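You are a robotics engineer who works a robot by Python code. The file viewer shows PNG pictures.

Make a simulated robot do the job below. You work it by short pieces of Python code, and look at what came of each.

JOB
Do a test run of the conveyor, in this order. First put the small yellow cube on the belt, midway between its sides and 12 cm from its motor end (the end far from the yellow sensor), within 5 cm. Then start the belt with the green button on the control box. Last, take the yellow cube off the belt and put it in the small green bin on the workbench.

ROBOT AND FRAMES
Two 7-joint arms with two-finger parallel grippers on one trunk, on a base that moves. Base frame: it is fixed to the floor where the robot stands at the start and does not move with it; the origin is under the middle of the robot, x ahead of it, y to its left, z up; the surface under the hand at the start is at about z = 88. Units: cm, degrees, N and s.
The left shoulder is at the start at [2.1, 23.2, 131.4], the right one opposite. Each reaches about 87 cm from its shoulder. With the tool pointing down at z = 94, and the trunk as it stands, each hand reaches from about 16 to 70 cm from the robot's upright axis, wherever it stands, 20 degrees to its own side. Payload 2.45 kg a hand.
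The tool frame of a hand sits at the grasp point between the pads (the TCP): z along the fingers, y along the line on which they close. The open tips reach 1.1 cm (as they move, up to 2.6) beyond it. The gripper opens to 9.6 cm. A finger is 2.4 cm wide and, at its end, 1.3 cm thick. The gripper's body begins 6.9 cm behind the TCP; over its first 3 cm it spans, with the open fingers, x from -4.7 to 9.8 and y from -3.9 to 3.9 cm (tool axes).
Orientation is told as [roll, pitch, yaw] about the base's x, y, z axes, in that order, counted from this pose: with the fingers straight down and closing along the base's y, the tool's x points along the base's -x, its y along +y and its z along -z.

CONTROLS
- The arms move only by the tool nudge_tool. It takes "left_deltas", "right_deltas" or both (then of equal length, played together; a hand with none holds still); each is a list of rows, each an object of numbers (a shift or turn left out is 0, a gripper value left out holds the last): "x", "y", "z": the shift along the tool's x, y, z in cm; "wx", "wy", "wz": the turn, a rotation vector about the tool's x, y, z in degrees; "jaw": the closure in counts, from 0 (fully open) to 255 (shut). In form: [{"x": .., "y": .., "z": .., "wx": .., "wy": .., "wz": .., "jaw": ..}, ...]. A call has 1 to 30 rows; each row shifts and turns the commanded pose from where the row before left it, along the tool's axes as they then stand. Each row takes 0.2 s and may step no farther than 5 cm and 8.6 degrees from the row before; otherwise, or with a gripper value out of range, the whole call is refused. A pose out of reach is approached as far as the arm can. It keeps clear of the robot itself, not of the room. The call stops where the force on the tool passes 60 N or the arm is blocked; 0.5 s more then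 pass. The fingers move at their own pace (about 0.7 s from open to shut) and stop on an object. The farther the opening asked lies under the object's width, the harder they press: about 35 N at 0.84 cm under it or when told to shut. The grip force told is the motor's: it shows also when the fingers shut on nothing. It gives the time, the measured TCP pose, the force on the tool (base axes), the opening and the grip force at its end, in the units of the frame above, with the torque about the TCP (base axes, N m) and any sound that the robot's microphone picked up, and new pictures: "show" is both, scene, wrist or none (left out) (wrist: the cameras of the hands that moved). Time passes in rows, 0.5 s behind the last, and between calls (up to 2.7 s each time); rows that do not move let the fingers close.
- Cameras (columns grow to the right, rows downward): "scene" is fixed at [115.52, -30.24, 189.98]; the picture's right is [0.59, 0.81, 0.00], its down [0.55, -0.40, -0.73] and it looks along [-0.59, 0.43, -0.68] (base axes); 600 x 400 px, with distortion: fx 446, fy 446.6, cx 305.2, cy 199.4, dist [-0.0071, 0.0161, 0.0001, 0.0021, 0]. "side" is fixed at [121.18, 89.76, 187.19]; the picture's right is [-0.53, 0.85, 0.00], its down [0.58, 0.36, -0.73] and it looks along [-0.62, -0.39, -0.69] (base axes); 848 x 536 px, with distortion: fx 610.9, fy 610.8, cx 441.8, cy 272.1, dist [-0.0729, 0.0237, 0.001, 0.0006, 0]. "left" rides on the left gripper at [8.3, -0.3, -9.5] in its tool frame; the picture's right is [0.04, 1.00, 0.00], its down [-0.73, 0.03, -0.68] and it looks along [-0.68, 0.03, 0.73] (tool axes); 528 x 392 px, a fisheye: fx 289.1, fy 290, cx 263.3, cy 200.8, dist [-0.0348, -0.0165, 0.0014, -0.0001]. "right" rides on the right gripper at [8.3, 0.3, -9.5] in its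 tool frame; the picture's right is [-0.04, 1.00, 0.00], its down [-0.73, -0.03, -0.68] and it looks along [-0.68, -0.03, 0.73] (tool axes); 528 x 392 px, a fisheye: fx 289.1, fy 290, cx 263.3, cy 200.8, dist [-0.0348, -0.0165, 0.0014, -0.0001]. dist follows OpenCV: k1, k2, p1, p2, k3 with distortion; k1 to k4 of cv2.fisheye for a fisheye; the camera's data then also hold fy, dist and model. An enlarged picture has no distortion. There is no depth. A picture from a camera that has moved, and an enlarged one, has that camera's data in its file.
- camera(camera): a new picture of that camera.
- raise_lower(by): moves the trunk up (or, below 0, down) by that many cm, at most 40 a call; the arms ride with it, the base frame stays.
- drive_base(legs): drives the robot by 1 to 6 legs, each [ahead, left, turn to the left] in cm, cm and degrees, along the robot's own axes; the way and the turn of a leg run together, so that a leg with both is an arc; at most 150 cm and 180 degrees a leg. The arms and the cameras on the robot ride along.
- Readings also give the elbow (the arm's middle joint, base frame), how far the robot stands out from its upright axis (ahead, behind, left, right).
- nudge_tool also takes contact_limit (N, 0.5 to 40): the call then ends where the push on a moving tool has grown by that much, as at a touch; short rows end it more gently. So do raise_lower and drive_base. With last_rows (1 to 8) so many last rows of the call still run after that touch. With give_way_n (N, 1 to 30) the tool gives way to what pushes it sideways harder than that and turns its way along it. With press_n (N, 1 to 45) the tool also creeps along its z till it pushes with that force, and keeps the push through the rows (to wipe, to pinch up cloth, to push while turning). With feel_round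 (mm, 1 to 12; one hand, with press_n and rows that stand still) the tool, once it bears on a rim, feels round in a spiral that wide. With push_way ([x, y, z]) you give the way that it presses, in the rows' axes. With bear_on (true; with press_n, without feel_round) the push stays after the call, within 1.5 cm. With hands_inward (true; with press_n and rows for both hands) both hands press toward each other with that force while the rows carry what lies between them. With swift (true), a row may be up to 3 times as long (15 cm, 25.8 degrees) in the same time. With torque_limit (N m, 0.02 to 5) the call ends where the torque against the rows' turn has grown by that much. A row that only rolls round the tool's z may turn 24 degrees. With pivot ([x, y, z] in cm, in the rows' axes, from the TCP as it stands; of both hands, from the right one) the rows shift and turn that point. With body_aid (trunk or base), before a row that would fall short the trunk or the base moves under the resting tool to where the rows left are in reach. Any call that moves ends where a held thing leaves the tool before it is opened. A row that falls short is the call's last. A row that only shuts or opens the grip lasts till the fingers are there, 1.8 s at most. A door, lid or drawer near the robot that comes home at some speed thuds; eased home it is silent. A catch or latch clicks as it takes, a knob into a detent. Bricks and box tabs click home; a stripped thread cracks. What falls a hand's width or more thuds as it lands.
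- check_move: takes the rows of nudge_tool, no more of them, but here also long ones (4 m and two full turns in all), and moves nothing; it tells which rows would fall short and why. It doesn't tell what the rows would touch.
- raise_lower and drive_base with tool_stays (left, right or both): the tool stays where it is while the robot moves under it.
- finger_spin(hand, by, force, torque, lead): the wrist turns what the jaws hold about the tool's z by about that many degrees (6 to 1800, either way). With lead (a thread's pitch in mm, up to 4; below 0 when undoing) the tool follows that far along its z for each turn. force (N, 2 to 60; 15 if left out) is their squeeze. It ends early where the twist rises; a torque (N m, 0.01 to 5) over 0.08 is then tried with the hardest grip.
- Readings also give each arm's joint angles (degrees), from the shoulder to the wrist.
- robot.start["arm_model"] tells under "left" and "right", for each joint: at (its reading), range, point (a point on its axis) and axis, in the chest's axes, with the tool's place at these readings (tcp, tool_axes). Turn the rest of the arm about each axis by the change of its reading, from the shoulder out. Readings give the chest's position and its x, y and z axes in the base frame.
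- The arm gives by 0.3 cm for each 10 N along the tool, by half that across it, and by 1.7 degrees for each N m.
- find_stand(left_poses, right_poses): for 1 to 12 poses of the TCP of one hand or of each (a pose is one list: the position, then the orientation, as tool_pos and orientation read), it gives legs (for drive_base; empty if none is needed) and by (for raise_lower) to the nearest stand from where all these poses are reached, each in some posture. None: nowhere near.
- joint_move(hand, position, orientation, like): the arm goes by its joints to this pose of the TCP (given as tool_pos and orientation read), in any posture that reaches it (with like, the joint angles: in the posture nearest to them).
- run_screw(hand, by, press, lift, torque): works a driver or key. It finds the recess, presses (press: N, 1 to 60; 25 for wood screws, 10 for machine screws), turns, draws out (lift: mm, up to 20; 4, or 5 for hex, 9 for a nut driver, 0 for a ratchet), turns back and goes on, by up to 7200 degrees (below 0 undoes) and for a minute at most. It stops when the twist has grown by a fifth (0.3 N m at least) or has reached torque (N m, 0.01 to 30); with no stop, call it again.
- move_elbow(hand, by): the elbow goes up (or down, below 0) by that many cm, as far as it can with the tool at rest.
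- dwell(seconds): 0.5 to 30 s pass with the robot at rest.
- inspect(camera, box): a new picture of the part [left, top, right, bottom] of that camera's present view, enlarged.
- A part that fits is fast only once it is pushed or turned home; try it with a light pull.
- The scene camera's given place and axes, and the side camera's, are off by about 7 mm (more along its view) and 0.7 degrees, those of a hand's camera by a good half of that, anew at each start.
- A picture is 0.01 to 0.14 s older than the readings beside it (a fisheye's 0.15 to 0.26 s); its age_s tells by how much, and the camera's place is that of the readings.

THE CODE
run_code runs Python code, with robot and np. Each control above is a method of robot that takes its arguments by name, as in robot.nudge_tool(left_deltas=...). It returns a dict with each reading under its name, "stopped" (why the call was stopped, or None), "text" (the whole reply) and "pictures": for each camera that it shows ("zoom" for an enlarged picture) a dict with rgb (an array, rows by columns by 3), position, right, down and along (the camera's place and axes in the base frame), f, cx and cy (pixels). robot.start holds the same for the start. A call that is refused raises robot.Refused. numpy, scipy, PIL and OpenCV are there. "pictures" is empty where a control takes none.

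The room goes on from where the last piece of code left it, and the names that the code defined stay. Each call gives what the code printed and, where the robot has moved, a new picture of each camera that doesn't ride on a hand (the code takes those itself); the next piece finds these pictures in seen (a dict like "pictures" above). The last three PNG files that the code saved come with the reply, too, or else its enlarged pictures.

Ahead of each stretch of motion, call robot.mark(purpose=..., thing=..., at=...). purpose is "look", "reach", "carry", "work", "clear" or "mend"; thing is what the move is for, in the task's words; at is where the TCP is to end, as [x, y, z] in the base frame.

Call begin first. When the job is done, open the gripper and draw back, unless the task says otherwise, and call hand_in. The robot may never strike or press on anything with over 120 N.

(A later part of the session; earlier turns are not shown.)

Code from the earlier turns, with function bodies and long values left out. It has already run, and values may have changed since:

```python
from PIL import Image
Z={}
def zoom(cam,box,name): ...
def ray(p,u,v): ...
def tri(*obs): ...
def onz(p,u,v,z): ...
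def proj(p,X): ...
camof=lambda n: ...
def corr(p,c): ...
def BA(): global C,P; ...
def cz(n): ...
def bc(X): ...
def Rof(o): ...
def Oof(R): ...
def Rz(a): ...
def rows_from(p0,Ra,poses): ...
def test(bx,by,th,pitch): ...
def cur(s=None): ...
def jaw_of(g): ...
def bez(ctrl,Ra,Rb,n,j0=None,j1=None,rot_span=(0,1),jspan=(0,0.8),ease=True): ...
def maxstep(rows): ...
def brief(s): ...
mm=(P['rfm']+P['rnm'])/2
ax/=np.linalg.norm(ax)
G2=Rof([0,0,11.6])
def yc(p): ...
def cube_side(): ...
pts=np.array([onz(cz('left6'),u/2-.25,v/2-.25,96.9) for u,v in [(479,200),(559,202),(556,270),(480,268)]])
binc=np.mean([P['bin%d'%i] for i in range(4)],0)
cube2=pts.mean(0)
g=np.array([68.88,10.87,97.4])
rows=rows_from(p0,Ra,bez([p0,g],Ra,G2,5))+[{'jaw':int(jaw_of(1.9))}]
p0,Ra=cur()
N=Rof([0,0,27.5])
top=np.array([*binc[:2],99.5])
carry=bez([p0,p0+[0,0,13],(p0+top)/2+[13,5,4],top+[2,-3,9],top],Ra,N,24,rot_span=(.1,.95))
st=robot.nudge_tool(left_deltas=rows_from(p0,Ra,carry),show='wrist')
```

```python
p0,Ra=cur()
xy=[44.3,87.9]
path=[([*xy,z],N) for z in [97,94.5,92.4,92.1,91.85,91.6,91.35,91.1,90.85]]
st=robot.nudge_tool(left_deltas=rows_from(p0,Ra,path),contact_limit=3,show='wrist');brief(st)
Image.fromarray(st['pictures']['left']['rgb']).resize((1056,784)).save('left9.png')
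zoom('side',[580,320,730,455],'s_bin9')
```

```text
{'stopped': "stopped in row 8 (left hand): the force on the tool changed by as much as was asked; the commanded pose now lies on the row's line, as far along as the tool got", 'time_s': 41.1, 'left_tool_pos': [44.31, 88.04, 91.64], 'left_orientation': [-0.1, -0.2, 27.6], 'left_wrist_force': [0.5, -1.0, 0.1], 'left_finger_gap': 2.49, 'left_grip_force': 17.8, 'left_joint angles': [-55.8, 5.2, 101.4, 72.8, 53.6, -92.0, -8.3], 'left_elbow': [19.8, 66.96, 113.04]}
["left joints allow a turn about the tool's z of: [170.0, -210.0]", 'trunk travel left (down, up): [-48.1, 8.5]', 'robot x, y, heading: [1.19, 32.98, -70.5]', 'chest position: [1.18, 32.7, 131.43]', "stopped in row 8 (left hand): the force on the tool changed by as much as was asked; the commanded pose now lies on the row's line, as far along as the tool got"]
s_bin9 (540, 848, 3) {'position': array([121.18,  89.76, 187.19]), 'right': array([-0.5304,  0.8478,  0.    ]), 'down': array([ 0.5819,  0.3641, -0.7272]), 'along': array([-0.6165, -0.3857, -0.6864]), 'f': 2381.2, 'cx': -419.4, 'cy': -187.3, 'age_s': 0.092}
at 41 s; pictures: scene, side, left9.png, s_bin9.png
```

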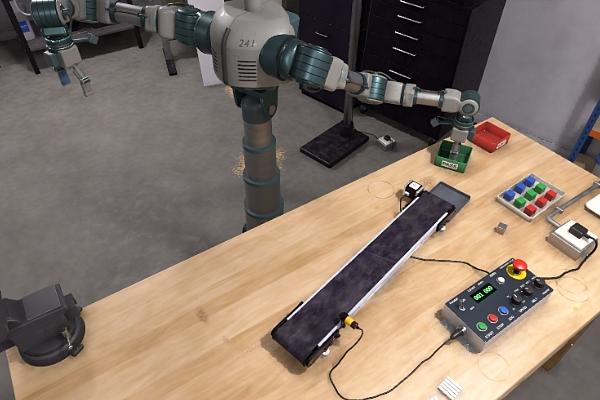

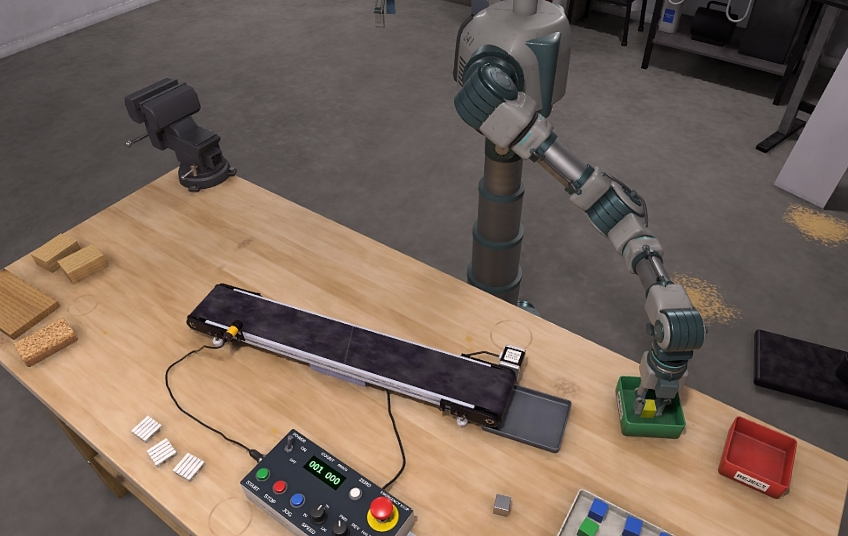

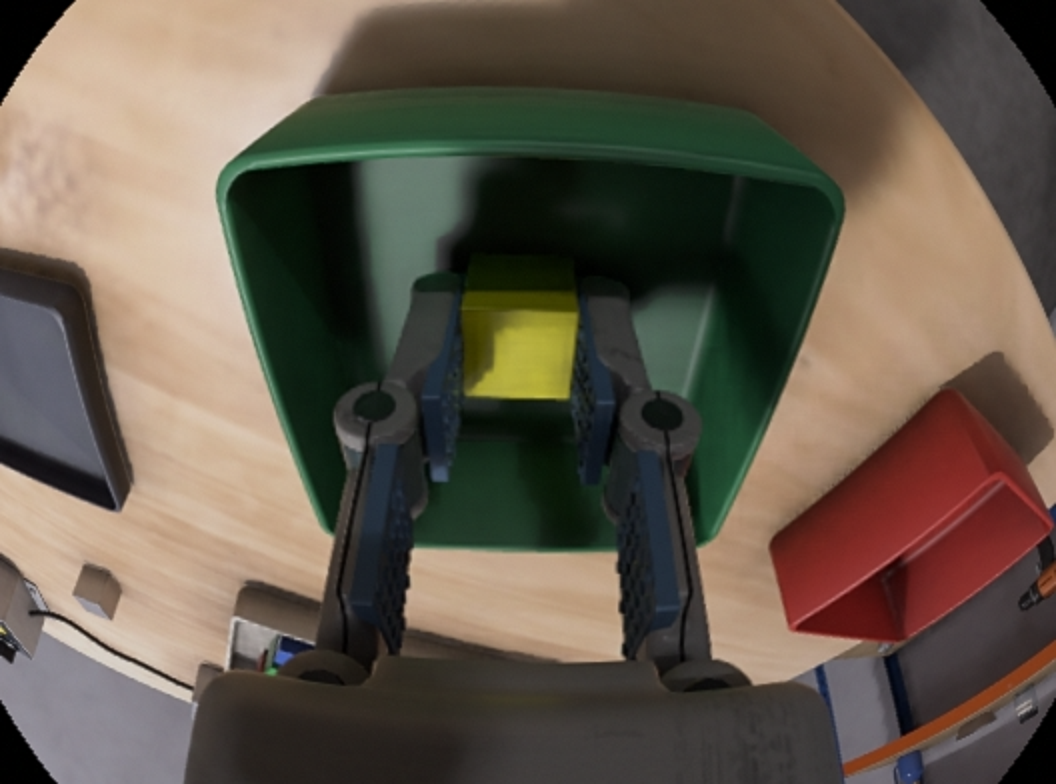

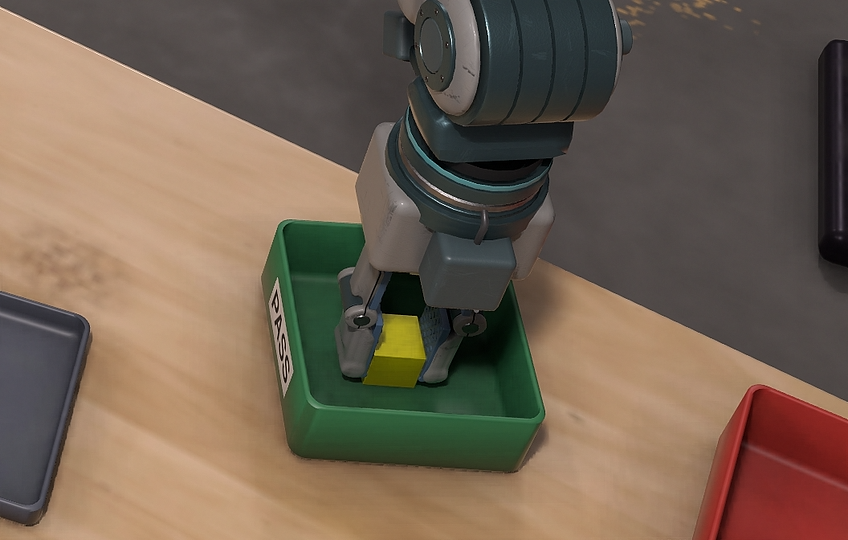

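```python
p0,Ra=cur()
j=jaw_of(3.9)
path=[(p0,Ra,j)]+[(p0+[0,0,dz],Ra,jj) for dz,jj in [(1,j),(3.2,j),(6.2,j),(9.4,j),(12.4,70),(14.8,0),(16,0)]]
rows=rows_from(p0,Ra,path)
t=robot.check_move(left_deltas=rows)['text'];print(t)
if 'every row' in t:
    robot.mark(purpose='clear',thing='small yellow cube',at=[float(a) for a in path[-1][0]])
    st=robot.nudge_tool(left_deltas=rows,show='wrist');brief(st)
    Image.fromarray(st['pictures']['left']['rgb']).resize((1056,784)).save('left10.png')
    zoom('side',[590,355,720,455],'s_bin10')
    zoom('scene',[430,245,570,360],'c_box10')
```

```text
every row is in reach
{'stopped': None, 'time_s': 43.8, 'left_tool_pos': [44.25, 87.99, 107.88], 'left_orientation': [-0.2, 0.3, 27.6], 'left_wrist_force': [0.0, 0.0, 0.1], 'left_finger_gap': 9.59, 'left_grip_force': 0.1, 'left_joint angles': [-66.6, 6.4, 112.5, 82.7, 62.4, -110.1, -2.5], 'left_elbow': [19.55, 70.39, 119.14]}
["left joints allow a turn about the tool's z of: [170.0, -170.0]", 'trunk travel left (down, up): [-48.1, 8.5]', 'robot x, y, heading: [1.19, 32.98, -70.5]', 'chest position: [1.18, 32.73, 131.39]']
s_bin10 (540, 848, 3) {'position': array([121.18,  89.76, 187.19]), 'right': array([-0.5304,  0.8478,  0.    ]), 'down': array([ 0.5819,  0.3641, -0.7272]), 'along': array([-0.6165, -0.3857, -0.6864]), 'f': 3200.7, 'cx': -708.9, 'cy': -436.5, 'age_s': 0.051}
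c_box10 (396, 600, 3) {'position': array([115.52, -30.24, 189.98]), 'right': array([0.5864, 0.8101, 0.    ]), 'down': array([ 0.5528, -0.4001, -0.7309]), 'along': array([-0.5921,  0.4286, -0.6824]), 'f': 1536.6, 'cx': -369.4, 'cy': -156.6, 'age_s': 0.047}
at 44 s; pictures: scene, side, left10.png, s_bin10.png, c_box10.png
```

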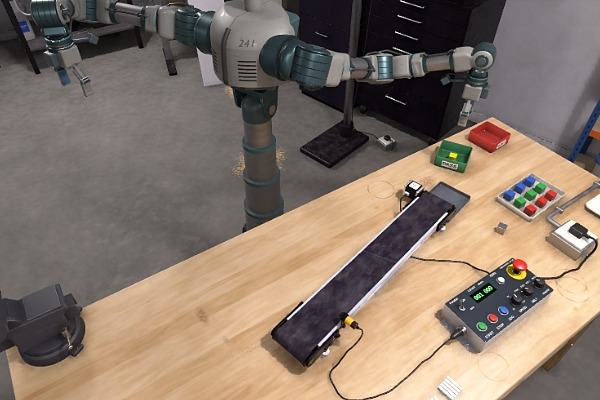

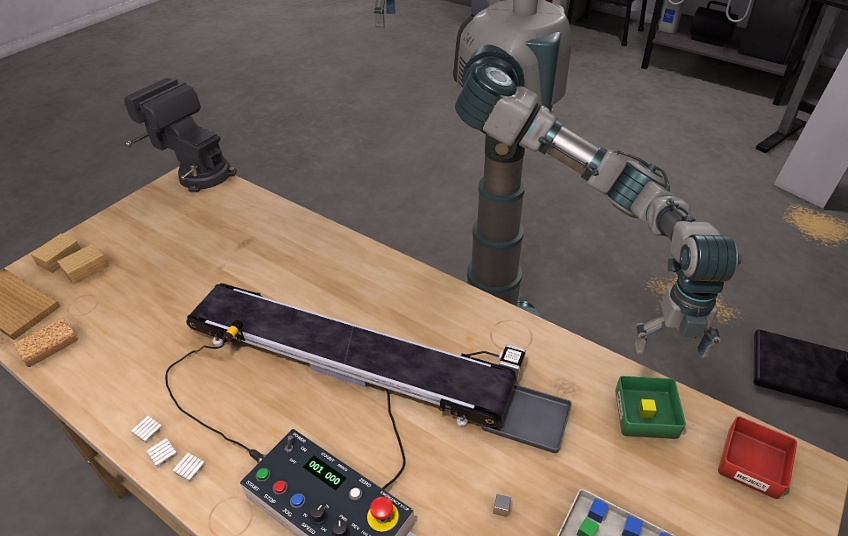

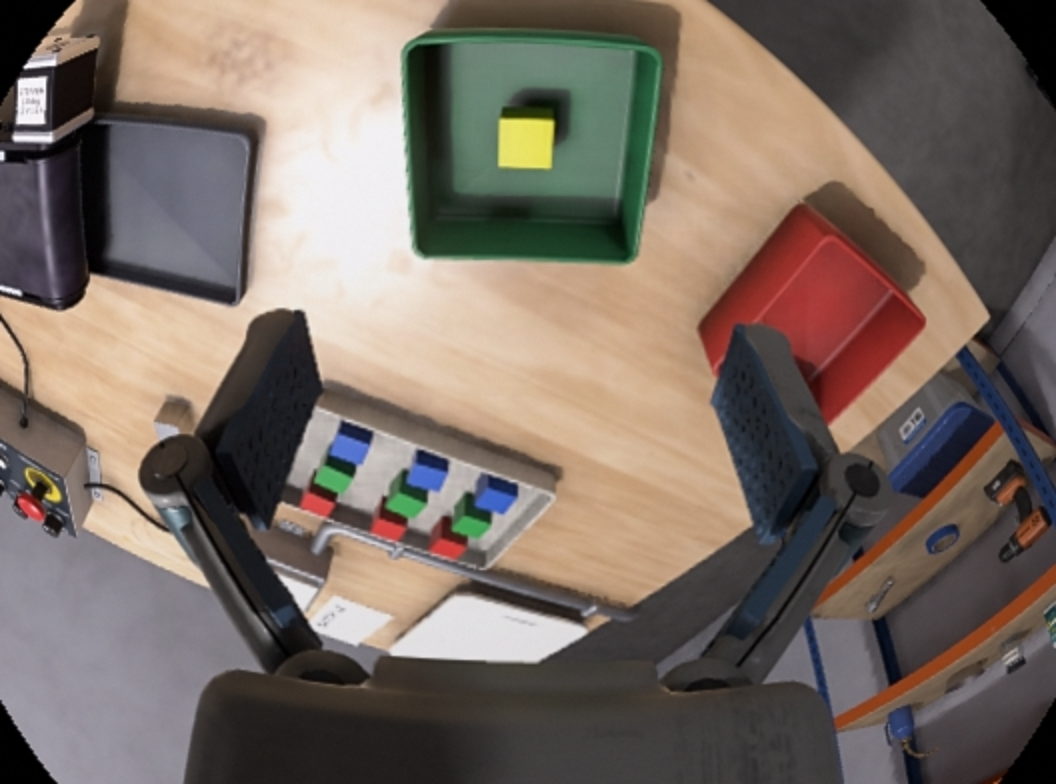

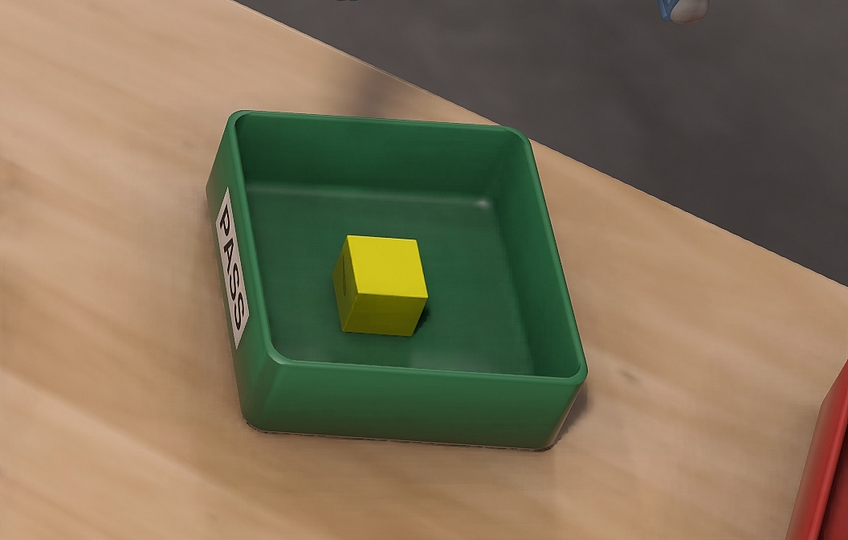

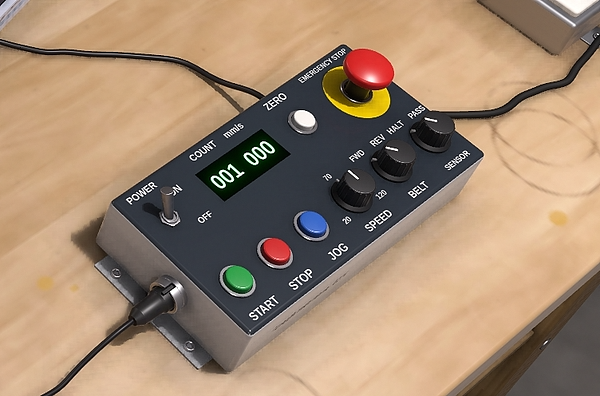

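Request:
hand_in()

```text
Handed in.
```

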